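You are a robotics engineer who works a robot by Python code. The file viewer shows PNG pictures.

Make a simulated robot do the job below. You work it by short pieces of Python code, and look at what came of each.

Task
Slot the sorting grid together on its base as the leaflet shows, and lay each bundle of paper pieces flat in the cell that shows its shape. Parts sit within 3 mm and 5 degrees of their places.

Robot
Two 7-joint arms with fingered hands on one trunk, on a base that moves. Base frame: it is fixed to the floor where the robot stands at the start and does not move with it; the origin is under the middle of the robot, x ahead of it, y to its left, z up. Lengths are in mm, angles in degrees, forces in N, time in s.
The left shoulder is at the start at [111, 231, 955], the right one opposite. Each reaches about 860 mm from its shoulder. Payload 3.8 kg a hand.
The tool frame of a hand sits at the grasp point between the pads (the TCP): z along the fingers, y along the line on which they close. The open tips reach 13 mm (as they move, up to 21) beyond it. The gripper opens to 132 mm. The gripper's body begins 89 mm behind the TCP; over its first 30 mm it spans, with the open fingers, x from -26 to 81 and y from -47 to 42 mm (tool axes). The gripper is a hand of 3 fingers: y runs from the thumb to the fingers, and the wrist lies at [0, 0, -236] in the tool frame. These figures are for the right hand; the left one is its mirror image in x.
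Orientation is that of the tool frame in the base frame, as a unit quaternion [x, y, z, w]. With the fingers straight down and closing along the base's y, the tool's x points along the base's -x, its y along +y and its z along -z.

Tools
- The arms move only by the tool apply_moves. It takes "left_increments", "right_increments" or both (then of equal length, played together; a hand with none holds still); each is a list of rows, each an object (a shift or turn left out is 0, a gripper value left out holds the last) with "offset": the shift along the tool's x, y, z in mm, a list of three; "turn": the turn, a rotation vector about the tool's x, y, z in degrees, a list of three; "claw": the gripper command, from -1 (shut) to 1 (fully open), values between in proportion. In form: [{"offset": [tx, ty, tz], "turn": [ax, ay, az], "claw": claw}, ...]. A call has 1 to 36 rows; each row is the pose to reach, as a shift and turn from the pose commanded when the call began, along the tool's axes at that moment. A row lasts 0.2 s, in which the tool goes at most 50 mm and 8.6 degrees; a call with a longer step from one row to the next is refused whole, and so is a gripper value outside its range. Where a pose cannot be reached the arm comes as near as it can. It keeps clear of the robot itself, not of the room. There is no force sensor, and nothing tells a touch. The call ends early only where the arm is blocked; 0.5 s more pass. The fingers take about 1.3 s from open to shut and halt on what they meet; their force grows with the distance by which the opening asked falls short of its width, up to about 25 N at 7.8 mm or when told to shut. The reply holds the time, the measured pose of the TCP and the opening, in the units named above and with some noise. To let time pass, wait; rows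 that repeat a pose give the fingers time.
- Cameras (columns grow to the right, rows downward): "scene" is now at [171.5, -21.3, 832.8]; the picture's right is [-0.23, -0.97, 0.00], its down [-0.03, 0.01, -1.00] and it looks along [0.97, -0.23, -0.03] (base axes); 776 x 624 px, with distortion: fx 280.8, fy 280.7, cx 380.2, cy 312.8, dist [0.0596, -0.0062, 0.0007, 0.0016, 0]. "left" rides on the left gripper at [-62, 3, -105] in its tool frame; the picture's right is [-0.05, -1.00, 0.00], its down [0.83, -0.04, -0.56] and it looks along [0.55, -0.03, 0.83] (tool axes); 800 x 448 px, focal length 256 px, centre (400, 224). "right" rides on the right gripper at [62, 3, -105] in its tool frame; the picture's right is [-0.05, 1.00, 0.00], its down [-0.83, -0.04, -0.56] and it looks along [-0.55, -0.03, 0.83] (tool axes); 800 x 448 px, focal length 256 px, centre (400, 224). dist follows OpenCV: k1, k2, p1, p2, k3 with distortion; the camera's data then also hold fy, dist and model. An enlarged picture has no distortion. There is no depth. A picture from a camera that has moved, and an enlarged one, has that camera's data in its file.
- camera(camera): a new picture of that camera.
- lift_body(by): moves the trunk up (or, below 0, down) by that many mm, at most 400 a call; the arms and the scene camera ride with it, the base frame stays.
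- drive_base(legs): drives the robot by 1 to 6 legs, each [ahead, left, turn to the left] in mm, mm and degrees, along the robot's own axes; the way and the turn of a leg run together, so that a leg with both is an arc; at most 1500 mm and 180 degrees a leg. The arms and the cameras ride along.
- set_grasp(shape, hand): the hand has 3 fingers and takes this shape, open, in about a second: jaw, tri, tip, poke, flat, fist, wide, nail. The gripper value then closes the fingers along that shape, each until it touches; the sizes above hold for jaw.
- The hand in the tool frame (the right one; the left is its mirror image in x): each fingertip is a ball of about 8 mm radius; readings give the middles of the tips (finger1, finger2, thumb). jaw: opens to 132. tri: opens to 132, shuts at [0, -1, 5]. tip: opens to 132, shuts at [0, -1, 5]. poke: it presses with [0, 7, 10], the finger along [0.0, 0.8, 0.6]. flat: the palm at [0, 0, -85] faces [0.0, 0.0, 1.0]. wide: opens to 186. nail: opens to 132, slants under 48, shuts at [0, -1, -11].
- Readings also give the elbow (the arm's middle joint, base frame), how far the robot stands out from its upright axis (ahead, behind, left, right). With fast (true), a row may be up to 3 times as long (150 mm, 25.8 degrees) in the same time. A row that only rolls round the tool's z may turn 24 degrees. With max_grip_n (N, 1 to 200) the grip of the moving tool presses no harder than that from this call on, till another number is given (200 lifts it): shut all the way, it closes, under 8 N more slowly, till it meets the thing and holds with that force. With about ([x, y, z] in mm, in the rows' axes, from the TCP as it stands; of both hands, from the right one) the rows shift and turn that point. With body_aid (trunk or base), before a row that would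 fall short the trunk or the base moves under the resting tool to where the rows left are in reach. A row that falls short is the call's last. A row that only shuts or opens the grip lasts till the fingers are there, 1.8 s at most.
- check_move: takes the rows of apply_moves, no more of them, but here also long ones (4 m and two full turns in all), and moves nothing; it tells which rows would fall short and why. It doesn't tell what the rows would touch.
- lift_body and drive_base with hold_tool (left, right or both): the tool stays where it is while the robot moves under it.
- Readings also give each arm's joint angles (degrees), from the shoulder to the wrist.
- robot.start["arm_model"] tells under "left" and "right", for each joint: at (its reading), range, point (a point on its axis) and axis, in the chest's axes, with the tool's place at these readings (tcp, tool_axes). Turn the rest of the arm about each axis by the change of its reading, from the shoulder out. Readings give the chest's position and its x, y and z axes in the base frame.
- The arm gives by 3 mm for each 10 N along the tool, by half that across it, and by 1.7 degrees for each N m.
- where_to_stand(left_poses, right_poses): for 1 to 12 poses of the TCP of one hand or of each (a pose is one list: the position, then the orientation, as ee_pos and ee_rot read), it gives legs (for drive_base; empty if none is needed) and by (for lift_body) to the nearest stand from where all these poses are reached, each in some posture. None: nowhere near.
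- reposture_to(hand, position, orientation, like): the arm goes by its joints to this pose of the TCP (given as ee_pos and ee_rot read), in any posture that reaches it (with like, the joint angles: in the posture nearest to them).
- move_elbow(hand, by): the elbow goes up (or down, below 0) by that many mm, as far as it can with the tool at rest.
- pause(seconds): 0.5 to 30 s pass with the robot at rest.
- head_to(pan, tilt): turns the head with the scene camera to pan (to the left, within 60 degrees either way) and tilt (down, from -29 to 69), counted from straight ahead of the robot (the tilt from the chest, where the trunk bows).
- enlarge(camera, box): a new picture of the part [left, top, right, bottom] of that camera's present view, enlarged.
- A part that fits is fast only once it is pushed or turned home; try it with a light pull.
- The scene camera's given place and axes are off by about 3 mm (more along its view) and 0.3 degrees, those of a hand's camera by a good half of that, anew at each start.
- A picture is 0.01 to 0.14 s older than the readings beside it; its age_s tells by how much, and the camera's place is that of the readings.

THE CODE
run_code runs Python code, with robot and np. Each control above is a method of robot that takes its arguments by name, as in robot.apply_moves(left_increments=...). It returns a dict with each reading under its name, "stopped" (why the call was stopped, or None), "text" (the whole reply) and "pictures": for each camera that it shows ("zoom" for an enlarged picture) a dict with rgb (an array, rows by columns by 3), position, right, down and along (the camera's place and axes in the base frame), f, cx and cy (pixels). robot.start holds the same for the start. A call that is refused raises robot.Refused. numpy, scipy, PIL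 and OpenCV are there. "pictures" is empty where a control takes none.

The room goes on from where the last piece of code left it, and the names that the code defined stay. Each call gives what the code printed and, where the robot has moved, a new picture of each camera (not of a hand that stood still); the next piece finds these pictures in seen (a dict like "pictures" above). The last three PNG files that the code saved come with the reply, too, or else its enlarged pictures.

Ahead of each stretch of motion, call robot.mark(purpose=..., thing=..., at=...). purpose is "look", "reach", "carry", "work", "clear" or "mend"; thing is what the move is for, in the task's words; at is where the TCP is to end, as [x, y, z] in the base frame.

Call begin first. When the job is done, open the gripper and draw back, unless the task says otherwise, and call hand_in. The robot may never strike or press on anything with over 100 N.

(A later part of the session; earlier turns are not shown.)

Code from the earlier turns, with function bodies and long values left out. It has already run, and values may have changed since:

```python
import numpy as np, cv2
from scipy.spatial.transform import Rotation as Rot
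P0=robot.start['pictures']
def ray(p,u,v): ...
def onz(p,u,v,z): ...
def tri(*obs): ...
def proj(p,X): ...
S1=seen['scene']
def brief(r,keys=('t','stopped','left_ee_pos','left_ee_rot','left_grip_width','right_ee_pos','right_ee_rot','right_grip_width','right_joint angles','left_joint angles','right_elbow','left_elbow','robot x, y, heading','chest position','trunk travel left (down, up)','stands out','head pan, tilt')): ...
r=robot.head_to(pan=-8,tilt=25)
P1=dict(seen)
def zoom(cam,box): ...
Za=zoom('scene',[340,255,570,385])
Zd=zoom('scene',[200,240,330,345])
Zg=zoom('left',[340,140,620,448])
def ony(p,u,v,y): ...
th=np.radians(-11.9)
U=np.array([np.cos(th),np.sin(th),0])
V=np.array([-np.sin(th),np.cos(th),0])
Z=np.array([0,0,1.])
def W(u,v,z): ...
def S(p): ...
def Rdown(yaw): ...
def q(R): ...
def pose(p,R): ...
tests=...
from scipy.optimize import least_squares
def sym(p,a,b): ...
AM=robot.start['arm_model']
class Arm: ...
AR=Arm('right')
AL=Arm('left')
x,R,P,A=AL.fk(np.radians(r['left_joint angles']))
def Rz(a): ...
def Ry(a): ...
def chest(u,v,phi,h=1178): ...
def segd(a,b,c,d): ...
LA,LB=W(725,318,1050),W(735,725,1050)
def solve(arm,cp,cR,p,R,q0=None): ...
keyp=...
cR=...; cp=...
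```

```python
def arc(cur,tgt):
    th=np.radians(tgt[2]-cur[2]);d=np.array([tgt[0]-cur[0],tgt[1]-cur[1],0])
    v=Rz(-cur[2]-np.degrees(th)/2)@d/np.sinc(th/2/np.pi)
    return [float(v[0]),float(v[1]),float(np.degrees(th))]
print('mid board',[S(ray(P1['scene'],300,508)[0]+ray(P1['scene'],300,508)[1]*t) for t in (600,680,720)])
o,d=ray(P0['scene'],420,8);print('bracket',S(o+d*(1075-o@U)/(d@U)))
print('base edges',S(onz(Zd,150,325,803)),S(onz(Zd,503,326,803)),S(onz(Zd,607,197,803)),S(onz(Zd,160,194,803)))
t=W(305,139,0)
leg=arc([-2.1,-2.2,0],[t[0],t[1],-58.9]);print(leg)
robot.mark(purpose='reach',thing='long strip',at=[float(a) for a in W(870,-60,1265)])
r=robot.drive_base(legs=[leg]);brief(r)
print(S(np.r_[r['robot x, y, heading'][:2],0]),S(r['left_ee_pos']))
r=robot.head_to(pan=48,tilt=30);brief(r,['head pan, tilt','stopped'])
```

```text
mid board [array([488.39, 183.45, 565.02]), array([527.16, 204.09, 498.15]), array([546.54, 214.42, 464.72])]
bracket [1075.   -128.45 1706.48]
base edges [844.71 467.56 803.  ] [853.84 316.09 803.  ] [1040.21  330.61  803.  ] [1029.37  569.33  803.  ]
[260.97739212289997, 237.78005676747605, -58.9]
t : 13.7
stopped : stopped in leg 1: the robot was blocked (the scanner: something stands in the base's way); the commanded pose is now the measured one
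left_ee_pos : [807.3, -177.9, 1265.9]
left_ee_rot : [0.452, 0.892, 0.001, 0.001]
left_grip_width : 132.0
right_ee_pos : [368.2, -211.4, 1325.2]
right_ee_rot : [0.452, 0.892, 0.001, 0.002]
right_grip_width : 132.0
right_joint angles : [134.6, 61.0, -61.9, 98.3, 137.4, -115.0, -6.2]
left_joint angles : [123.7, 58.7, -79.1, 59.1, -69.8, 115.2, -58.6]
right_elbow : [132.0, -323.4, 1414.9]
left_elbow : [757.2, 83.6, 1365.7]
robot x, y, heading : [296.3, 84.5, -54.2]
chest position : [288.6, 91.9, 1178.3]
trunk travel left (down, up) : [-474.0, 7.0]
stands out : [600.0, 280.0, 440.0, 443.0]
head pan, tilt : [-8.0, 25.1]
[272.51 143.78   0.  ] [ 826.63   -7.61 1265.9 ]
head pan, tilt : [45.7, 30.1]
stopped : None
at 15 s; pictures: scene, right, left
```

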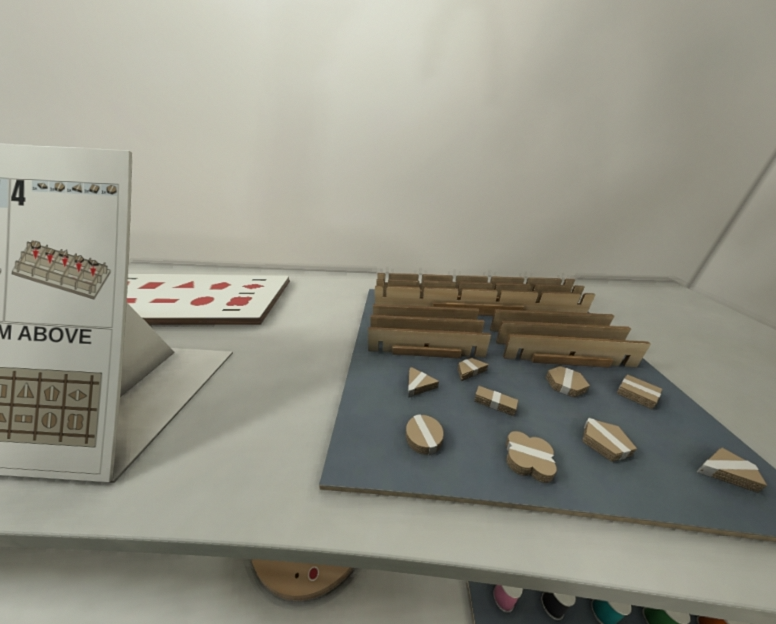

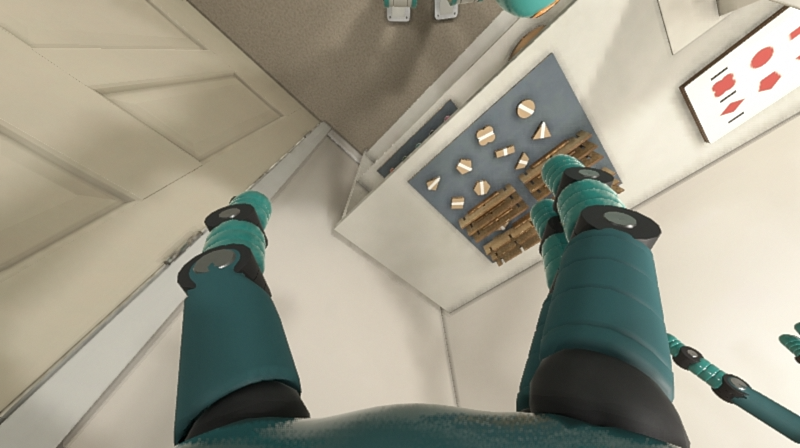

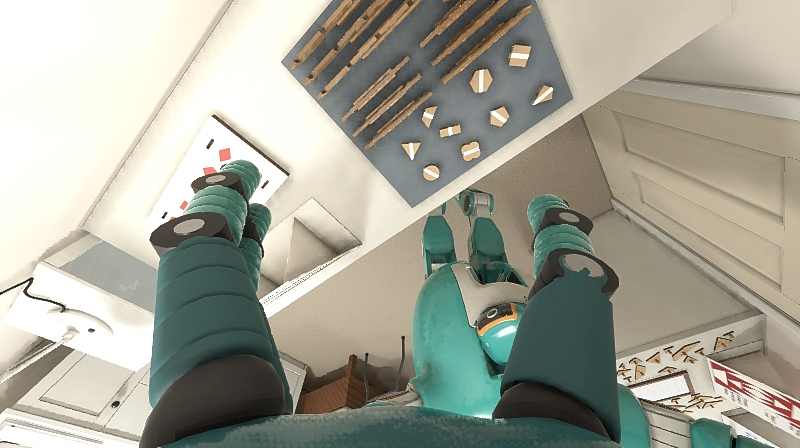

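```python
P2=dict(seen)
cur=r['robot x, y, heading']
def stand_of(legs,cur):
    x,y,h=cur
    for a,l,t in legs:
        th=np.radians(t);d=Rz(h+t/2)@np.array([a,l,0])*np.sinc(th/2/np.pi);x+=d[0];y+=d[1];h+=t
    s=S([x,y,0]);return round(s[0]),round(s[1]),round(h+11.9)
for uu,vv in ((900,0),(1000,0),(1050,100),(1100,100),(1150,100),(1200,100),(1300,100),(1000,500),(1050,500),(1100,500),(1150,500)):
    o=robot.where_to_stand(left_poses=[pose(W(uu,vv,830),Rdown(90-11.9))])
    print(uu,vv,o['legs'],o['by'],stand_of(o['legs'],cur) if o['legs'] is not None else None)
print('shelf edge',S(onz(P2['scene'],200,543,781)),S(onz(P2['scene'],600,575,781)),S(onz(P2['left'],500,160,781)))
```

```text
900 0 [] -100.0 (273, 144, -42)
1000 0 [[75.0, -150.0, 0.0], [0.0, 0.0, -15.0]] -100.0 (227, -18, -57)
1050 100 [] -200.0 (273, 144, -42)
1100 100 None None None
1150 100 None None None
1200 100 None None None
1300 100 None None None
1000 500 [[-150.0, 150.0, 0.0], [0.0, 0.0, -15.0]] -100.0 (263, 356, -57)
1050 500 [[-150.0, 150.0, 0.0], [0.0, 0.0, -15.0]] -100.0 (263, 356, -57)
1100 500 None None None
1150 500 None None None
shelf edge [544.37 228.04 781.  ] [547.62 -77.89 781.  ] [561.99 -97.84 781.  ]
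at 15 s; pictures: scene
```

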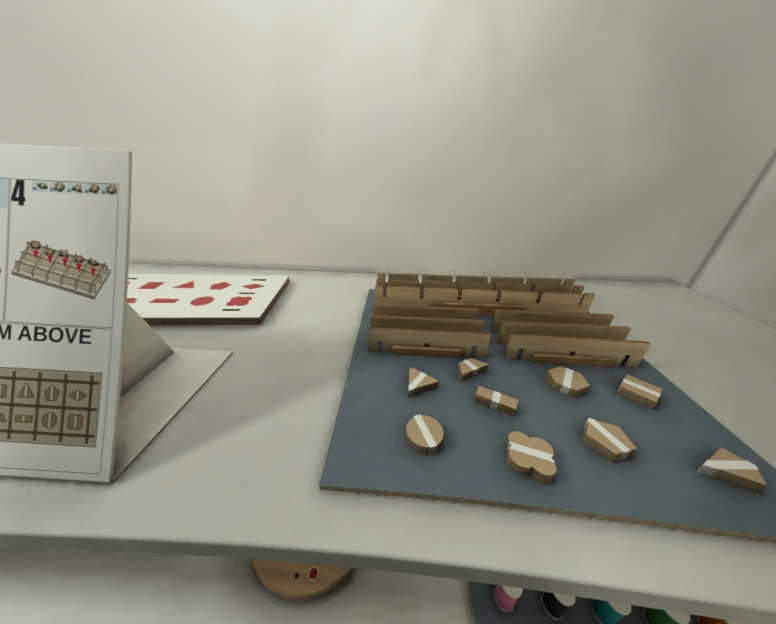

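```python
res=set()
for side in ('left','right'):
  for vv in (0,130,260,390,520):
    for uu in (1030,1060,1080,1100):
        o=robot.where_to_stand(**{side+'_poses':[pose(W(uu,vv,960),Rdown(90-11.9))]})
        if o['legs'] is not None:
            s=stand_of(o['legs'],cur);res.add(s);print(side,uu,vv,s,o['by'])
        else: print(side,uu,vv,None);break
```

```text
left 1030 0 (227, -18, -57) -100.0
left 1060 0 None
left 1030 130 (273, 144, -42) -100.0
left 1060 130 None
left 1030 260 (273, 144, -42) -100.0
left 1060 260 (273, 144, -42) -100.0
left 1080 260 (263, 356, -72) -100.0
left 1100 260 None
left 1030 390 (273, 144, -42) -100.0
left 1060 390 (263, 356, -57) -100.0
left 1080 390 (263, 356, -57) -100.0
left 1100 390 None
left 1030 520 (263, 356, -57) -100.0
left 1060 520 (263, 356, -57) -100.0
left 1080 520 (258, 462, -72) -100.0
left 1100 520 None
right 1030 0 (222, 88, 48) -100.0
right 1060 0 None
right 1030 130 (263, 356, 48) -100.0
right 1060 130 None
right 1030 260 (263, 356, 48) -100.0
right 1060 260 (263, 356, 48) -100.0
right 1080 260 None
right 1030 390 (263, 356, 48) -100.0
right 1060 390 (258, 462, 48) -100.0
right 1080 390 None
right 1030 520 (253, 568, 48) -100.0
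right 1060 520 None
at 15 s; pictures: scene
```

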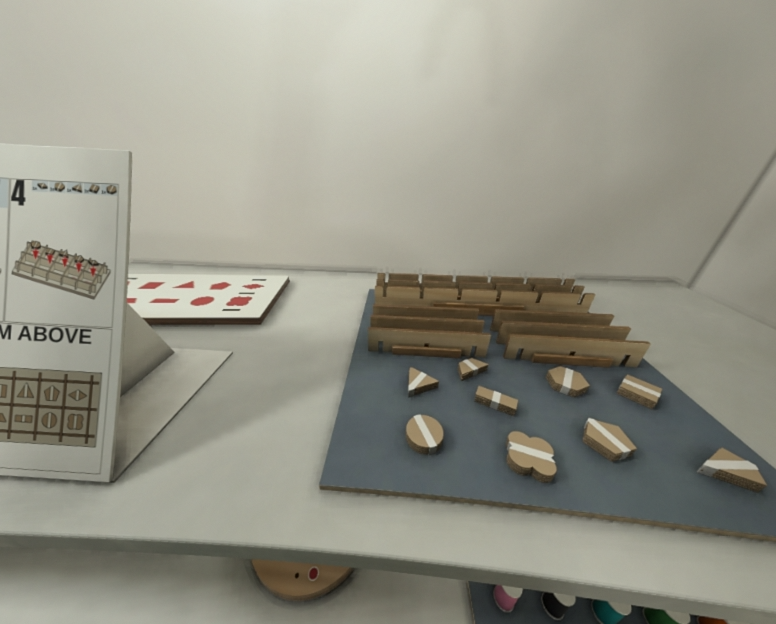

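```python
qL=np.radians(r['left_joint angles'])
for h in (1178,1128,1088):
  for phi in (52,62,72):
    for sv in (225,290):
        sx=30+0.35*(1178-h)
        v=sv-(232*np.cos(np.radians(phi))-sx*np.sin(np.radians(phi)))
        cp,cR=chest(270,v,-phi,h)
        s=''
        for k,(a,b,c,y) in keyp.items():
            if k=='crossR': b=-116
            o=solve(AL,cp,cR,W(a,b,c),Rdown(y-11.9),qL)
            s+=f' {k}:'+(f'{o[0][0]:.0f}/e{o[0][1][3]:.0f}' if o else 'X')
        print(h,phi,round(v),s)
```

```text
1178 52 106  longB:230/e40 longF:256/e67 crossR:272/e74 putB:143/e42 putF:93/e83 crL:87/e31 crR:164/e92 cellBL:X cellFL:94/e43 bunR:304/e81 bunL:265/e134
1178 52 171  longB:X longF:218/e50 crossR:239/e56 putB:137/e55 putF:115/e96 crL:117/e59 crR:164/e95 cellBL:118/e39 cellFL:114/e65 bunR:272/e60 bunL:261/e124
1178 62 143  longB:233/e50 longF:250/e72 crossR:264/e78 putB:162/e52 putF:119/e89 crL:108/e43 crR:168/e98 cellBL:X cellFL:111/e52 bunR:291/e83 bunL:257/e136
1178 62 208  longB:184/e17 longF:219/e57 crossR:236/e62 putB:186/e65 putF:118/e100 crL:128/e66 crR:168/e101 cellBL:140/e50 cellFL:126/e71 bunR:266/e62 bunL:249/e126
1178 72 182  longB:233/e55 longF:246/e75 crossR:258/e81 putB:157/e58 putF:X crL:93/e49 crR:172/e104 cellBL:77/e28 cellFL:105/e57 bunR:282/e85 bunL:250/e137
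1178 72 247  longB:187/e32 longF:217/e61 crossR:232/e65 putB:134/e64 putF:119/e102 crL:133/e70 crR:171/e106 cellBL:135/e56 cellFL:133/e75 bunR:260/e64 bunL:240/e127
1128 52 120  longB:213/e51 longF:226/e74 crossR:242/e80 putB:141/e52 putF:87/e89 crL:94/e42 crR:160/e99 cellBL:X cellFL:99/e52 bunR:275/e87 bunL:231/e140
1128 52 185  longB:166/e23 longF:198/e58 crossR:216/e64 putB:155/e65 putF:109/e101 crL:119/e66 crR:152/e104 cellBL:122/e49 cellFL:116/e71 bunR:248/e67 bunL:229/e130
1128 62 158  longB:211/e58 longF:217/e78 crossR:232/e84 putB:143/e58 putF:116/e94 crL:101/e51 crR:165/e105 cellBL:80/e31 cellFL:112/e59 bunR:262/e88 bunL:218/e142
1128 62 223  longB:167/e37 longF:192/e64 crossR:207/e68 putB:145/e68 putF:112/e104 crL:127/e71 crR:160/e109 cellBL:126/e58 cellFL:126/e77 bunR:239/e68 bunL:214/e132
1128 72 198  longB:207/e61 longF:209/e80 crossR:224/e86 putB:132/e57 putF:117/e95 crL:90/e56 crR:167/e108 cellBL:86/e40 cellFL:83/e63 bunR:255/e89 bunL:111/e144
1128 72 263  longB:168/e42 longF:187/e66 crossR:201/e71 putB:151/e71 putF:121/e106 crL:118/e75 crR:166/e111 cellBL:106/e62 cellFL:122/e80 bunR:234/e69 bunL:202/e133
1088 52 131  longB:197/e57 longF:200/e78 crossR:218/e84 putB:123/e56 putF:109/e94 crL:90/e48 crR:154/e103 cellBL:52/e25 cellFL:97/e57 bunR:256/e90 bunL:63/e144
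1088 52 196  longB:153/e35 longF:175/e63 crossR:193/e69 putB:124/e68 putF:103/e104 crL:117/e69 crR:149/e107 cellBL:111/e54 cellFL:115/e75 bunR:229/e70 bunL:203/e133
1088 62 170  longB:189/e62 longF:189/e81 crossR:206/e87 putB:128/e61 putF:112/e97 crL:79/e55 crR:158/e107 cellBL:59/e39 cellFL:83/e63 bunR:245/e91 bunL:X
1088 62 235  longB:152/e43 longF:167/e67 crossR:183/e72 putB:134/e72 putF:115/e107 crL:100/e69 crR:154/e111 cellBL:99/e62 cellFL:115/e80 bunR:221/e72 bunL:185/e135
1088 72 212  longB:183/e64 longF:178/e83 crossR:197/e88 putB:131/e63 putF:125/e99 crL:59/e58 crR:162/e110 cellBL:50/e45 cellFL:70/e66 bunR:239/e92 bunL:X
1088 72 277  longB:150/e47 longF:160/e69 crossR:176/e73 putB:137/e74 putF:120/e109 crL:79/e77 crR:160/e113 cellBL:81/e66 cellFL:92/e83 bunR:217/e72 bunL:168/e136
at 15 s; pictures: none, as the robot has not moved
```

```python
Z2a=zoom('left',[280,0,560,157])
Z2b=zoom('right',[440,150,570,275])
Z2c=zoom('right',[660,0,800,150])
```

```text
at 15 s; pictures: 072_zoom.png, 073_zoom.png, 074_zoom.png
```

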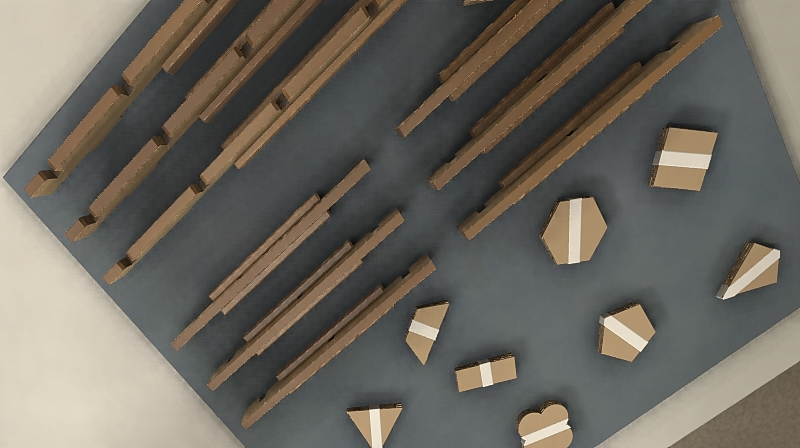

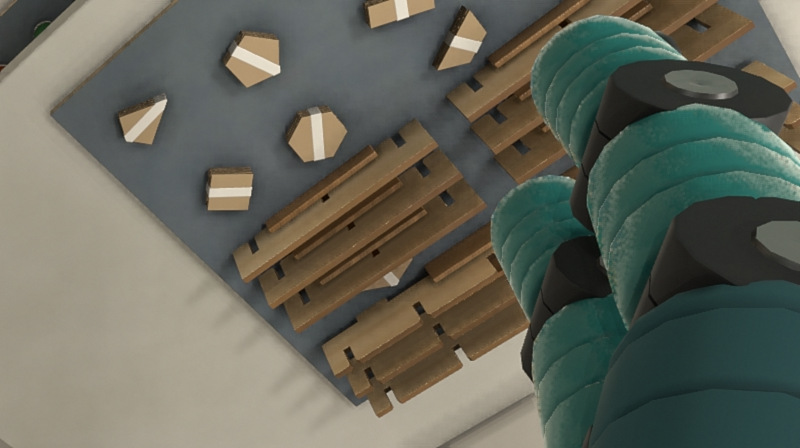

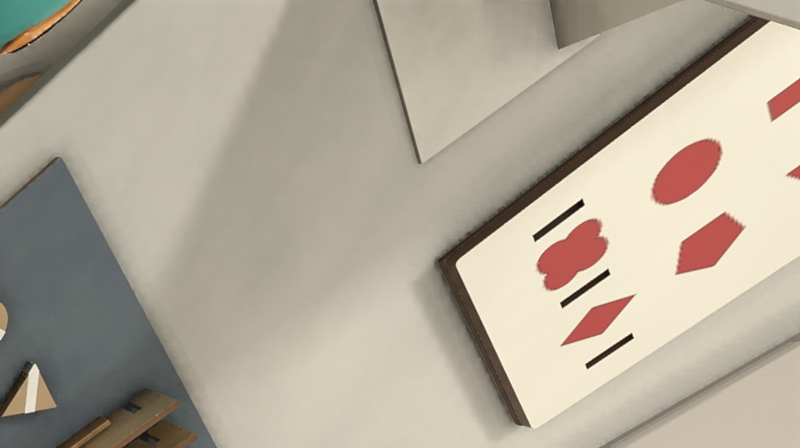

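```python
Z2d=zoom('scene',[360,260,500,372])
Z2e=zoom('scene',[490,260,660,390])
Z2f=zoom('scene',[125,235,300,345])
```

```text
at 15 s; pictures: 075_zoom.png, 076_zoom.png, 077_zoom.png
```

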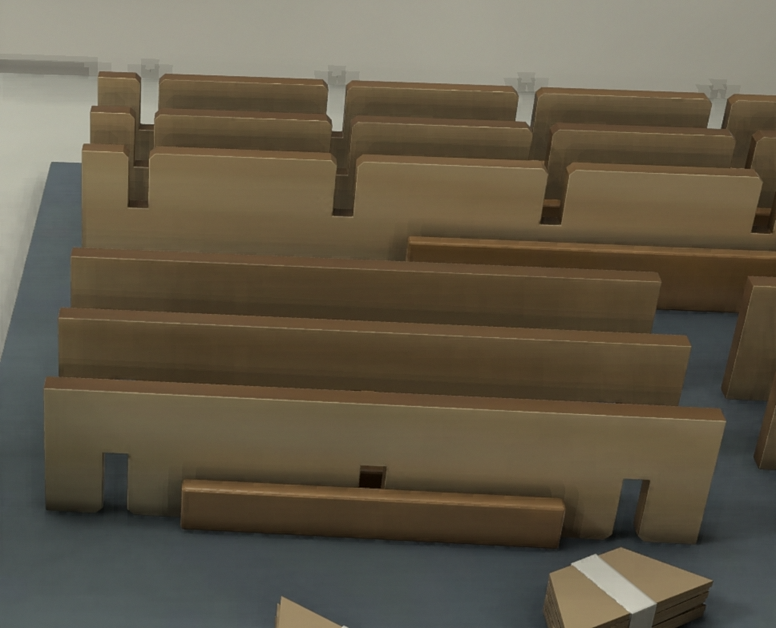

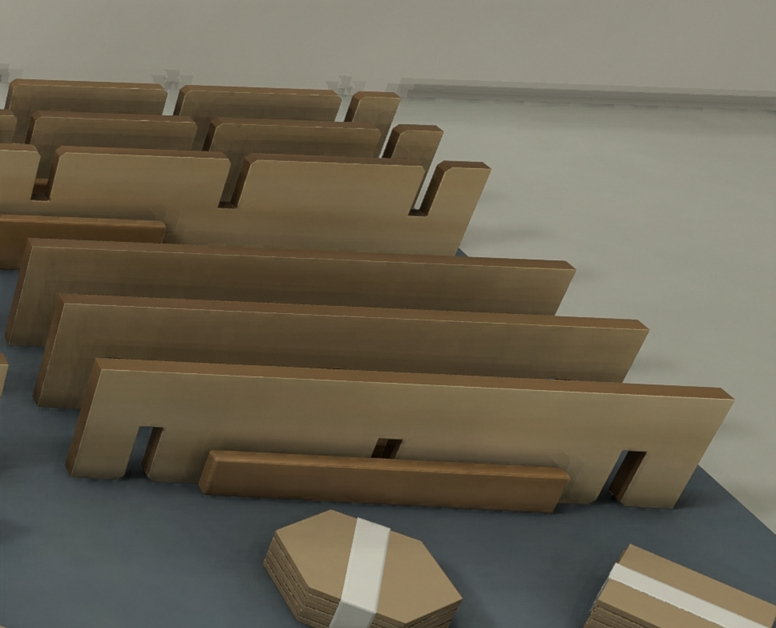

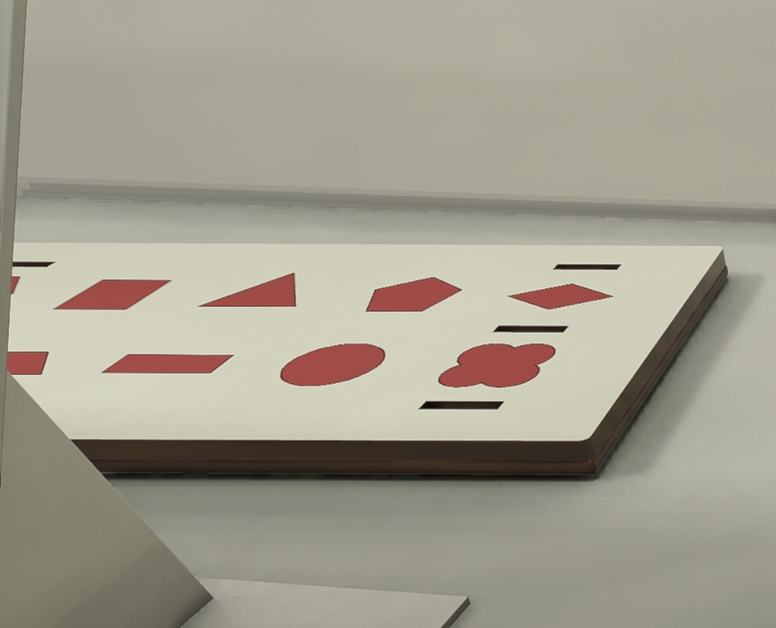

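```python
np.set_printoptions(precision=4,suppress=True,linewidth=160)
for i in range(4):
    o=robot.camera(camera='left');p=o['pictures']['left'];print(p['position'],p['right'],p['along'],o.get('left_ee_pos'),o.get('left_ee_rot'),o.get('t'))
print(o.keys())
np.set_printoptions(precision=1,suppress=True,linewidth=160)
def T(nm,*obs):
    X,e=tri(*obs);print(nm,S(X),e);return X
T('crossL1 topleft front',(Z2d,45,389),(Z2a,248,429),(Za,65,235))
T('crossL1 topright front',(Z2d,725,421),(Z2a,436,268),(Za,332,242))
T('crossL2 topleft front',(Z2d,59,318),(Z2a,212,391))
T('crossL3 topleft front',(Z2d,71,257),(Z2a,176,351))
T('crossL3 topright front',(Z2d,660,280),(Z2a,371,166))
T('crossR1 topleft front',(Z2e,102,371),(Z2a,469,240))
T('crossR1 topright front',(Z2e,733,400),(Z2a,722,24))
T('long1 topleft front',(Z2d,82,151),(Z2a,110,285))
T('long2 topleft front',(Z2d,90,112),(Z2a,72,242))
T('long3 topleft front',(Z2d,97,77),(Z2a,30,198))
T('slotF R right',(Z2f,501,405),(Z2c,535,239))
T('slotF R left',(Z2f,422,405),(Z2c,583,202))
T('slotM R right',(Z2f,566,329),(Z2c,562,305))
T('slotM R left',(Z2f,496,329),(Z2c,608,272))
T('slotB R right',(Z2f,619,267),(Z2c,587,367))
T('slotB R left',(Z2f,556,267),(Z2c,632,336))
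for uv in ((46,509),(101,512),(127,513),(697,543),(105,453),(128,454),(45,389),(45,378),(725,421)):
    o,d=ray(Z2d,*uv);print(uv,S(o+d*(788-o@U)/(d@U)))
```

```text
[ 845.8 -225.  1370.6] [-0.7749 -0.6321 -0.0007] [-0.3497  0.4297 -0.8325] None None None
[ 845.8 -225.  1370.6] [-0.7749 -0.6321 -0.0007] [-0.3497  0.4297 -0.8325] None None None
[ 845.8 -225.  1370.6] [-0.7749 -0.6321 -0.0007] [-0.3497  0.4297 -0.8325] None None None
[ 845.8 -225.  1370.6] [-0.7749 -0.6321 -0.0007] [-0.3497  0.4297 -0.8325] None None None
dict_keys(['stopped', 'text', 'taken', 'pictures'])
crossL1 topleft front [785.3 117.3 829.8] [0.64, 0.14, 0.64]
crossL1 topright front [785.  -55.8 829.1] [1.54, 2.39, 0.88]
crossL2 topleft front [821.9 118.  830.5] [0.51, 0.51]
crossL3 topleft front [857.5 118.  830.8] [0.69, 0.69]
crossL3 topright front [857.5 -56.  829.5] [1.43, 1.43]
crossR1 topleft front [784.6 -81.9 828.2] [2.36, 2.36]
crossR1 topright front [ 783.8 -255.8  826.6] [3.14, 3.14]
long1 topleft front [914.1 119.2 839.7] [0.54, 0.54]
long2 topleft front [946.  119.1 839.8] [0.46, 0.46]
long3 topleft front [978.  119.7 840. ] [1.08, 1.08]
slotF R right [861.7 349.7 811.5] [2.96, 2.96]
slotF R left [856.7 377.1 813.4] [3.26, 3.26]
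slotM R right [927.3 354.6 811.3] [2.98, 2.98]
slotM R left [923.3 382.5 812.4] [3.41, 3.41]
slotB R right [995.3 360.4 810.1] [3.27, 3.27]
slotB R left [990.8 388.3 811.3] [3.43, 3.43]
(46, 509) [788.  118.5 788.9]
(101, 512) [788.  103.2 788.6]
(127, 513) [788.   96.  788.7]
(697, 543) [788.  -58.8 786.6]
(105, 453) [788.  102.1 808.7]
(128, 454) [788.   95.8 808.7]
(45, 389) [788.  117.9 828.7]
(45, 378) [788.  117.8 832.2]
(725, 421) [788.  -58.6 826.7]
at 15 s; pictures: none, as the robot has not moved
```

```python
t=W(267,195,0)
leg=arc(cur,[t[0],t[1],-62-11.9]);print(leg)
robot.mark(purpose='reach',thing='long strip',at=[float(a) for a in W(740,-135,1220)])
r=robot.drive_base(legs=[leg]);brief(r,['stopped','robot x, y, heading'])
print(S(np.r_[r['robot x, y, heading'][:2],0]),S(r['left_ee_pos']))
r=robot.lift_body(by=-45)
r=robot.head_to(pan=60,tilt=28);brief(r);print(r['chest axes'])
```

```text
[-44.03877395993651, 27.211635993063563, -19.700000000000003]
stopped : None
robot x, y, heading : [296.1, 133.6, -73.1]
[262.2 191.8   0. ] [ 737.6 -133.9 1264.2]
t : 19.2
stopped : None
left_ee_pos : [694.3, -283.6, 1220.8]
left_ee_rot : [0.598, 0.802, -0.001, 0.002]
left_grip_width : 132.0
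right_ee_pos : [269.0, -169.2, 1279.0]
right_ee_rot : [0.596, 0.803, 0.0, 0.003]
right_grip_width : 132.0
right_joint angles : [147.5, 63.6, -61.1, 102.2, 141.4, -115.2, -0.1]
left_joint angles : [136.7, 66.8, -81.1, 70.0, -66.3, 115.2, -52.3]
right_elbow : [15.1, -224.7, 1369.1]
left_elbow : [763.5, -26.6, 1318.2]
robot x, y, heading : [296.1, 133.8, -73.2]
chest position : [305.0, 114.1, 1131.7]
trunk travel left (down, up) : [-429.0, 52.0]
stands out : [600.0, 280.0, 467.0, 446.0]
head pan, tilt : [45.7, 28.0]
[[0.2715, -0.9033, -0.3321], [0.9577, 0.2879, 0.0], [0.0956, -0.318, 0.9433]]
at 19 s; pictures: scene, right, left
```

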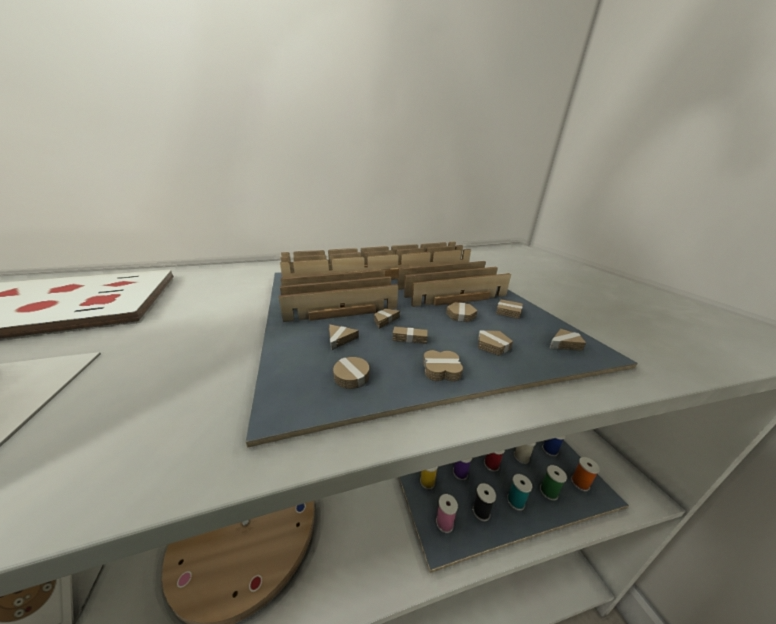

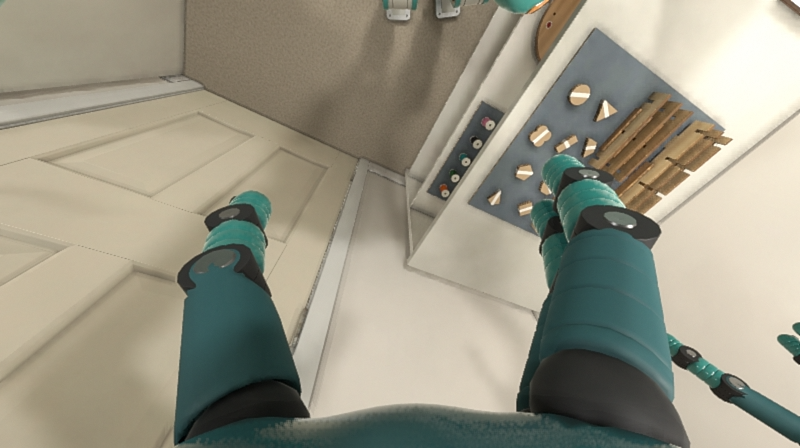

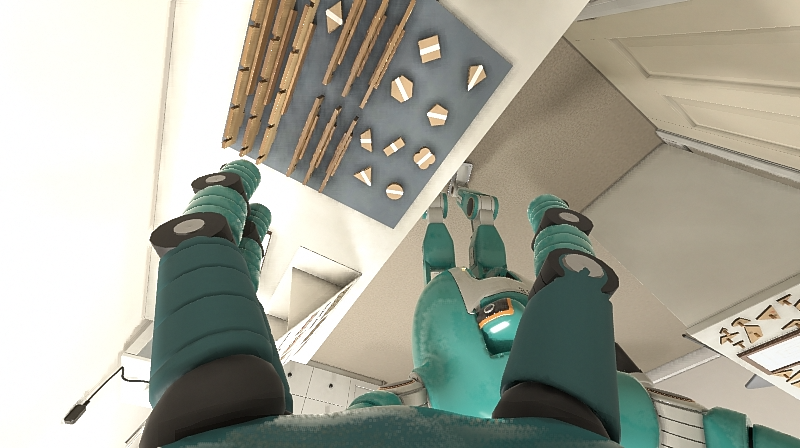

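```python
P3=dict(seen)
from scipy.spatial.transform import Slerp
from scipy.interpolate import CubicSpline
def RS(yaw): return Rdown(yaw-11.9)
def meas(r): return np.array(r['left_ee_pos'],float),Rot.from_quat(r['left_ee_rot']).as_matrix()
def ypr(R):
    x=R[:,0];yaw=np.degrees(np.arctan2(x@V,x@U));e=np.degrees(Rot.from_matrix(RS(yaw).T@R).as_rotvec());return np.array([yaw,e[0],e[1]])
class St: pass
st=St();st.p,st.R=meas(r);st.claw=1.0;st.r=r;st.log=[]
def claw(w): return float(np.clip(w/66-1,-1,1))
def mkrows(poses,claws=None):
    rows=[]
    for i,(p,R) in enumerate(poses):
        row=dict(offset=[float(a) for a in st.R.T@(p-st.p)],turn=[float(a) for a in np.degrees(Rot.from_matrix(st.R.T@R).as_rotvec())])
        if claws is not None and claws[i] is not None: row['claw']=float(claws[i])
        rows.append(row)
    return rows
def chk(poses):
    o=robot.check_move(left_increments=mkrows(poses));return o['text']
cp=np.array(r['chest position']);cR=np.array(r['chest axes']).T
qL=np.radians(r['left_joint angles'])
print('shoulder',S(cp+cR@AL.fk(qL)[2][1]))
seq=[(916,-70,900,90),(916,-70,828,90),(980,-70,828,90),(960,200,900,90),(1005,520,840,96),(870,530,840,96),(824,31,818,90),(860,-135,818,90),(880,200,900,50),(900,360,840,6),(872,700,840,6),(880,200,900,140),(960,360,840,186),(940,700,840,186),(950,665,820,186),(950,665,820,96),(890,-175,798,96),(630,-230,798,96),(640,40,798,96)]
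qq=qL.copy()
for a,b,c,y in seq:
    qq,ep,er,P=AL.ik(cR.T@(W(a,b,c)-cp),cR.T@RS(y),qq,n=60,up=cR.T@Z,gain=0.2);Pw=cp+P@cR.T
    print((a,b,c,y),round(ep,1),round(er,1),np.degrees(qq).round(),S(Pw[3]),round(min(segd(Pw[3],Pw[5],LA,LB),segd(Pw[1],Pw[3],LA,LB))))
print(chk([(W(a,b,c),RS(y)) for a,b,c,y in seq[:11]]))
```

```text
shoulder [ 499.7  248.  1152.2]
(916, -70, 900, 90) 0.0 0.0 [ 134.   72. -147.   77.  -46.   58. -115.] [ 785.1  159.2 1277. ] 215
(916, -70, 828, 90) 0.0 0.0 [ 124.   68. -147.   75.  -43.   49. -117.] [ 789.6  134.1 1242.9] 209
(980, -70, 828, 90) 0.0 0.0 [ 116.   64. -147.   54.  -30.   57. -133.] [ 791.   113.5 1206.1] 202
(960, 200, 900, 90) 0.0 0.0 [  90.  120.  -95.   96.  -71.   68. -127.] [ 768.5  405.7 1238.8] 161
(1005, 520, 840, 96) 14.1 3.4 [ 130.  140. -141.   56.  -72.   72. -172.] [ 715.4  489.6 1156.3] 97
(870, 530, 840, 96) 3.6 1.0 [  83.  147. -130.   95.  -53.   45. -172.] [ 650.4  503.2 1274.1] 114
(824, 31, 818, 90) 0.0 0.0 [ 105.   96. -111.  112.  -86.   58.  -85.] [ 817.2  285.7 1211.1] 145
(860, -135, 818, 90) 0.0 0.0 [ 124.   57. -147.   74.  -38.   47. -110.] [ 761.9   78.1 1239.9] 227
(880, 200, 900, 50) 0.0 0.0 [  57.  130.  -70.  116.  -66.   56. -159.] [ 735.7  408.7 1294.7] 182
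(900, 360, 840, 6) 0.0 0.0 [ -27.  145.  -56.  107. -135.  -35. -131.] [ 758.6  237.5 1309.7] 163
(872, 700, 840, 6) 0.0 0.0 [ -39.  103.  -79.   60. -127.  -64. -156.] [ 764.8  445.7 1191.5] 121
(880, 200, 900, 140) 32.3 8.7 [ -11.  147.  -45.  107. -164.  -36.   41.] [ 732.5  250.5 1345.5] 198
(960, 360, 840, 186) 0.0 0.0 [ -18.  135.  -54.   91. -164.  -37.   74.] [ 769.9  293.2 1297.4] 190
(940, 700, 840, 186) 0.0 0.0 [ -27.   92.  -86.   29. -137.  -74.   43.] [ 749.7  477.9 1138.9] 88
(950, 665, 820, 186) 0.0 0.0 [ -34.   97.  -65.   41. -150.  -64.   46.] [ 760.7  459.8 1163.5] 109
(950, 665, 820, 96) 0.0 0.0 [ -47.   95.  -41.   40. -163.  -62.  -40.] [ 750.4  473.2 1169.4] 114
(890, -175, 798, 96) 102.3 26.1 [ -46.  147.   13.   91. -164.  -16.   20.] [ 769.5  178.8 1260.4] 196
(630, -230, 798, 96) 114.6 39.9 [ -52.  147.   35.  111. -164.   -7.   44.] [ 771.6  168.3 1244.8] 193
(640, 40, 798, 96) 0.0 0.0 [-43. 147.  34. 133. -97.  37. -32.] [ 761.   172.9 1273.5] 204
left hand would fall short: row 6, 10, 11 (row 6: joint 2, 7 at its end (1 is at the shoulder); short by 13.0 mm and 1.0 degrees; another posture of the arm reaches the last pose; with body_aid the robot looks for a place from which the rows are in reach)
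left fingertips at the last pose, as now bent (base frame): [[977.0, 436.0, 837.0], [1000.0, 433.0, 837.0], [1003.0, 583.0, 838.0]]
at 19 s; pictures: scene
```

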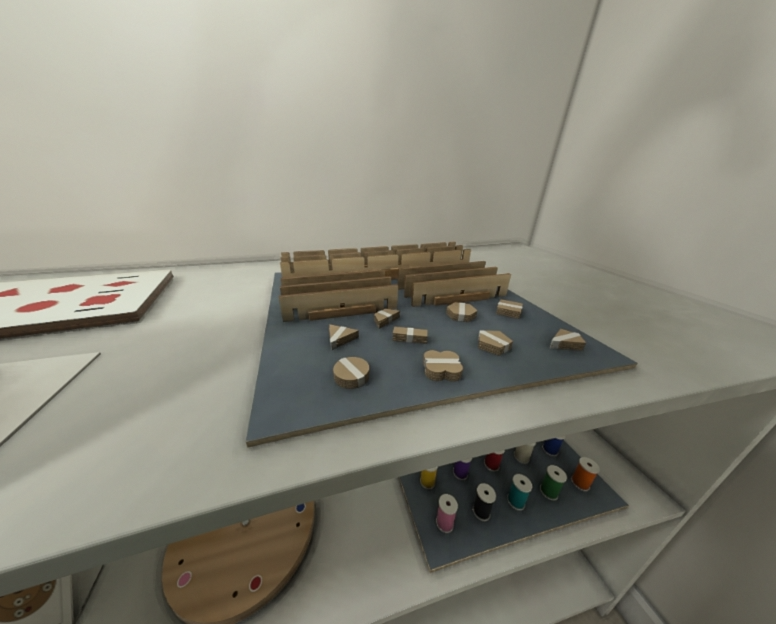

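```python
def sim(seq,q0,verbose=True,cpR=None,n=12):
    cp_,cR_=cpR if cpR else (np.array(st.r['chest position']),np.array(st.r['chest axes']).T)
    qq=q0.copy();x,R,P,A=AL.fk(qq);prev=np.r_[S(cp_+cR_@x),ypr(cR_@R)[0]]
    prev[3]+=360*round((seq[0][3]-prev[3])/360)
    for s in seq:
        mc=1e9
        for t in np.linspace(0,1,n+1)[1:]:
            a,b,c,y=prev+(np.array(s)-prev)*t
            qq,ep,er,P=AL.ik(cR_.T@(W(a,b,c)-cp_),cR_.T@RS(y),qq,n=20);Pw=cp_+P@cR_.T
            mc=min(mc,segd(Pw[3],Pw[5],LA,LB),segd(Pw[1],Pw[3],LA,LB))
        prev=np.array(s,float)
        if verbose:print(s,round(ep,1),round(er,1),np.degrees(qq).round(),S(Pw[3]),round(mc))
    return qq
seq2=[(916,-70,900,270),(916,-70,828,270),(916,-70,900,270),(1000,200,900,274),(1005,520,900,276),(1005,520,840,276),(1005,520,900,276),(960,200,900,274),(948,-70,900,270),(948,-70,828,270),(948,-70,900,270),(930,520,900,276),(930,520,840,276),(980,-70,900,270),(980,-70,828,270),(870,530,840,276)]
sim(seq2,qL)
print(chk([(W(a,b,c),RS(y)) for a,b,c,y in seq2[:9]]))
print();sim(seq[:11],qL);
```

```text
(916, -70, 900, 270) 0.0 0.0 [ 109.   82. -103.   78.  -71.   73.   75.] [ 816.   201.5 1212.1] 170
(916, -70, 828, 270) 0.0 0.0 [ 102.   78. -105.   76.  -71.   65.   75.] [ 818.7  186.6 1183.3] 161
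(916, -70, 900, 270) 0.0 0.0 [ 109.   82. -103.   78.  -71.   73.   75.] [ 816.   201.5 1212.2] 162
(1000, 200, 900, 274) 0.0 0.0 [ 104.  116. -108.   85.  -70.   71.   50.] [ 783.6  386.7 1224.5] 147
(1005, 520, 900, 276) 0.0 0.0 [ 109.  135. -129.   58.  -59.   73.    3.] [ 718.2  479.4 1210.7] 153
(1005, 520, 840, 276) 0.0 0.0 [ 121.  133. -146.   55.  -57.   66.    1.] [ 730.2  473.3 1184.7] 126
(1005, 520, 900, 276) 0.0 0.0 [ 109.  135. -129.   58.  -59.   73.    3.] [ 718.3  479.1 1211.1] 128
(960, 200, 900, 274) 0.0 0.0 [  99.  120. -102.   96.  -73.   70.   57.] [ 768.9  409.4 1231.6] 158
(948, -70, 900, 270) 0.0 0.0 [104.  80. -97.  68. -72.  77.  69.] [ 817.7  192.4 1196.5] 144
(948, -70, 828, 270) 0.0 0.0 [ 97.  76. -98.  66. -71.  68.  69.] [ 819.3  180.2 1165.8] 156
(948, -70, 900, 270) 0.0 0.0 [104.  80. -97.  68. -72.  77.  69.] [ 817.7  192.4 1196.5] 157
(930, 520, 900, 276) 0.0 0.0 [  91.  147. -120.   83.  -58.   63.    9.] [ 656.   508.9 1255.8] 145
(930, 520, 840, 276) 0.0 0.0 [  98.  143. -132.   81.  -58.   56.    9.] [ 674.9  506.7 1231.9] 127
(980, -70, 900, 270) 0.0 0.0 [ 99.  77. -90.  57. -73.  80.  62.] [ 817.5  177.6 1178.2] 138
(980, -70, 828, 270) 0.0 0.0 [ 92.  73. -90.  55. -73.  73.  61.] [ 817.5  167.8 1145.2] 153
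(870, 530, 840, 276) 0.0 0.0 [  82.  147. -130.   95.  -50.   44.    5.] [ 649.9  501.9 1276.9] 114
every row is in reach
left fingertips at the last pose, as now bent (base frame): [[843.0, -235.0, 895.0], [838.0, -258.0, 894.0], [987.0, -277.0, 895.0]]

(916, -70, 900, 90) 0.0 0.0 [ 100.   82.  -88.   78.  -76.   78. -103.] [ 821.1  208.4 1190.7] 156
(916, -70, 828, 90) 0.0 0.0 [  93.   79.  -90.   76.  -78.   70. -103.] [ 822.8  196.9 1162. ] 146
(980, -70, 828, 90) 0.0 0.0 [  91.   73.  -89.   55.  -73.   73. -119.] [ 817.8  168.6 1143.5] 146
(960, 200, 900, 90) 0.0 0.0 [  87.  120.  -92.   96.  -70.   67. -127.] [ 768.4  404.4 1241. ] 131
(1005, 520, 840, 96) 9.7 2.3 [ 143.  146. -132.   54.  -92.   82. -172.] [ 707.3  493.7 1116.9] 63
(870, 530, 840, 96) 3.6 1.0 [  83.  147. -130.   95.  -53.   45. -172.] [ 650.4  503.2 1274.1] 68
(824, 31, 818, 90) 0.0 0.0 [ 71.  97. -71. 112. -89.  66. -84.] [ 821.1  305.7 1172.8] 113
(860, -135, 818, 90) 0.0 0.0 [ 84.  68. -70.  74. -90.  79. -93.] [ 813.   154.8 1111.9] 110
(880, 200, 900, 50) 0.0 0.0 [  67.  129.  -77.  116.  -69.   59. -157.] [ 737.6  419.4 1281.4] 115
(900, 360, 840, 6) 0.0 0.0 [ -18.  142.  -59.  107. -147.  -30. -122.] [ 754.5  266.4 1320.3] 79
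(872, 700, 840, 6) 0.0 0.0 [ -14.  102. -110.   59. -121.  -67. -158.] [ 772.4  437.1 1178.3] 118
at 19 s; pictures: scene
```

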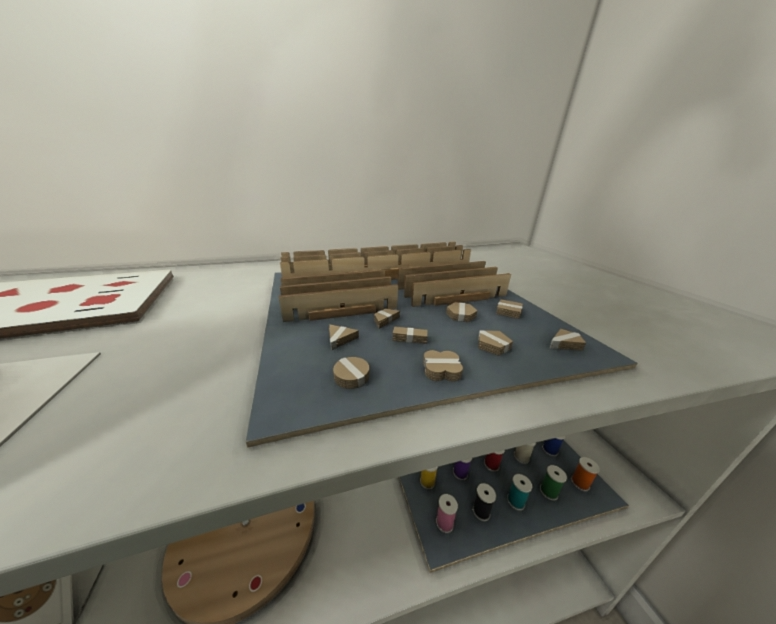

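```python
def toW(x):
    return W(*x[:3]),RS(x[3])@Rot.from_rotvec(np.radians([x[4],x[5],0])).as_matrix()
def toX(p,R,ref=None):
    y=ypr(R)
    if ref is not None:y[0]+=360*round((ref-y[0])/360)
    return np.r_[S(p),y]
st.x=toX(st.p,st.R);st.w=132.
def full(x,prev):
    x=list(x);return np.array(x+[0.]*(6-len(x)),float) if len(x)>3 else np.r_[x,prev[3:]]
def plan(wps,v=40,wr=8.2,blend=30,ramp=2.0):
    X=[st.x.copy()]
    for w_ in wps:X.append(full(w_,X[-1]))
    X=np.array(X);vs=np.broadcast_to(v,(len(wps),)).astype(float);bl=np.broadcast_to(blend,(len(wps),))
    D=[];Vv=[];a=X[0]
    def L(a,b):return max(np.linalg.norm((b-a)[:3]),np.linalg.norm((b-a)[3:])*4,1e-6)
    for i in range(1,len(X)):
        if i<len(X)-1:
            f0=min(bl[i-1]/L(X[i-1],X[i]),0.5);f1=min(bl[i-1]/L(X[i],X[i+1]),0.5)
            b=X[i]+(X[i-1]-X[i])*f0;c=X[i]+(X[i+1]-X[i])*f1
        else:b=X[i]
        for t in np.linspace(0,1,40,endpoint=False):D.append(a+(b-a)*t);Vv.append(vs[i-1])
        if i<len(X)-1:
            for t in np.linspace(0,1,20,endpoint=False):D.append((1-t)**2*b+2*t*(1-t)*X[i]+t*t*c);Vv.append(vs[i-1]*(1-t)+vs[i]*t)
            a=c
    D.append(X[-1]);D=np.array(D);dD=np.diff(D,axis=0)
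    s=np.r_[0,np.cumsum(np.maximum(np.linalg.norm(dD[:,:3],axis=1)/np.array(Vv),np.linalg.norm(dD[:,3:],axis=1)/wr)+1e-9)]
    N=max(int(np.ceil(s[-1]+ramp)),1);rp=min(ramp,N/2)
    t=np.arange(1,N+1.)
    if rp>0:
        g=np.where(t<rp,t*t/2/rp,np.where(t<N-rp,t-rp/2,N-rp-(N-t)**2/2/rp))/(N-rp)
    else:g=t/N
    return np.stack([np.interp(g*s[-1],s,D[:,k]) for k in range(6)],1)
def show(r):
    p,R=meas(r);x=toX(p,R,st.x[3]);cp=np.array(r['chest position']);cR=np.array(r['chest axes']).T
    Pw=cp+AL.fk(np.radians(r['left_joint angles']))[2]@cR.T
    with np.printoptions(precision=2,suppress=True):
        print('t',r['t'],'stop',r['stopped'],'| meas',x,'| err',x-st.x,'| w',r['left_grip_width'],'| q',np.round(r['left_joint angles']),'elb',S(r['left_elbow']).round(),'clr',round(min(segd(Pw[3],Pw[5],LA,LB),segd(Pw[1],Pw[3],LA,LB))),'chest z',round(cp[2]))
    return x
def run(Xs,ws=None,**kw):
    assert len(Xs)<=36,len(Xs)
    rows=mkrows([toW(x) for x in Xs],None if ws is None else [None if w_ is None else claw(w_) for w_ in ws])
    r=robot.apply_moves(left_increments=rows,**kw);st.r=r
    st.x=np.array(Xs[-1],float);st.p,st.R=toW(st.x)
    if ws is not None and ws[-1] is not None:st.w=ws[-1]
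    x=show(r);st.m=x;st.log.append((st.x.copy(),x))
    extra=[l for l in r['text'].split('\n') if ':' not in l or l.split(':')[0] not in r]
    if len(extra)>1 or r['stopped']:print(extra)
    if r['stopped']:st.p,st.R=meas(r);st.x=x
    return r
def go(wps,w=None,wspan=(0,0.7),v=40,blend=30,ramp=2.0,wr=8.2,**kw):
    Xs=plan(wps,v=v,blend=blend,ramp=ramp,wr=wr);ws=None
    if w is not None:
        t=np.arange(1,len(Xs)+1)/len(Xs);ws=list(st.w+(w-st.w)*np.clip((t-wspan[0])/(wspan[1]-wspan[0]),0,1))
    return run(Xs,ws,**kw)
def mark(purpose,thing,x): robot.mark(purpose=purpose,thing=thing,at=[round(float(a),1) for a in W(*x[:3])])
print(st.x)
mark('reach','long strip',(916.5,-70.5,828))
r=go([(916.5,-70.5,890,270)],w=16)
print(r['left_fingertips'])
```

```text
[ 737.9 -134.3 1220.8  118.5   -0.    -0.3]
t 23.7 stop None | meas [915.12 -67.65 889.5  270.29  -0.03  -0.32] | err [-1.38  2.85 -0.5   0.29 -0.03 -0.32] | w 14.8 | q [ 114.   81. -111.   78.  -68.   70.   75.] elb [ 814.  195. 1217.] clr 175 chest z 1131
[[-12.3, 16.5, 6.6], [12.4, 16.0, 5.6], [0.0, -17.2, 4.4]]
at 24 s; pictures: scene, left
```

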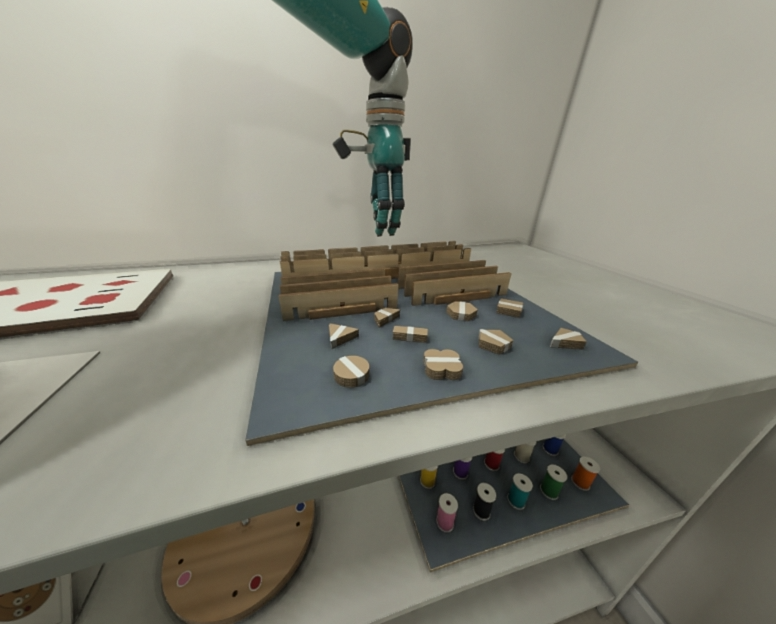

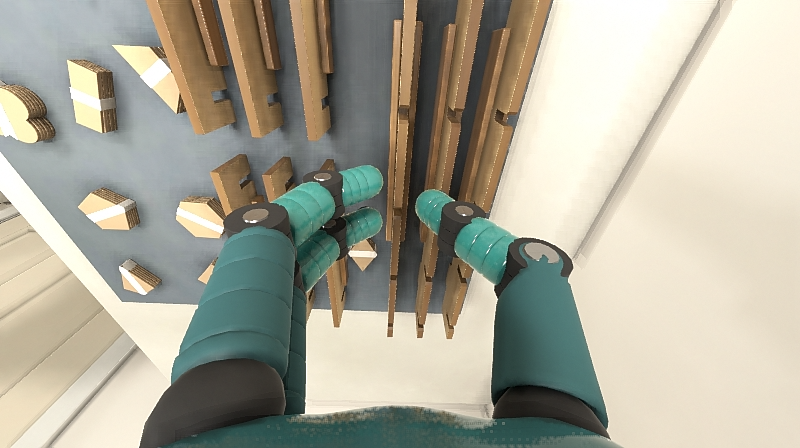

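```python
P4=dict(seen)
def intool(p,r=None):
    r=r or st.r;tp,tR=meas(r);o=dict(p)
    o['position']=tR.T@(np.array(p['position'])-tp)
    for k in('right','down','along'):o[k]=tR.T@np.array(p[k])
    return o
def onax(p,u,v,ax,val):
    o,d=ray(p,u,v);return o+d*(val-o[ax])/d[ax]
c=intool(P4['left']);print({k:np.round(c[k],4).tolist() for k in('position','right','down','along')})
print('tips proj',proj(c,r['left_fingertips']))
for nm,u_,v_,x_ in(('f dist',322,177,-21),('f mid',254,216,-22),('t dist',464,211,-9),('t mid',540,253,-10)):print(nm,onax(c,u_,v_,0,x_))
Z4a=zoom('left',[210,130,590,340])
Z4b=zoom('scene',[330,120,440,250])
Z4c=zoom('left',[300,0,520,125])
```

```text
{'position': [-61.3656, 2.8451, -103.4547], 'right': [-0.0507, -0.9987, 0.0011], 'down': [0.8309, -0.0428, -0.5547], 'along': [0.5541, -0.0273, 0.832]}
tips proj [[365.4 178.8]
 [367.3 224.5]
 [435.1 207.5]]
f dist [-21.   30.4 -13.1]
f mid [-22.   41.2 -43.5]
t dist [ -9.  -25.9 -13.2]
t mid [-10.  -45.  -39.7]
at 24 s; pictures: 092_zoom.png, 093_zoom.png, 094_zoom.png
```

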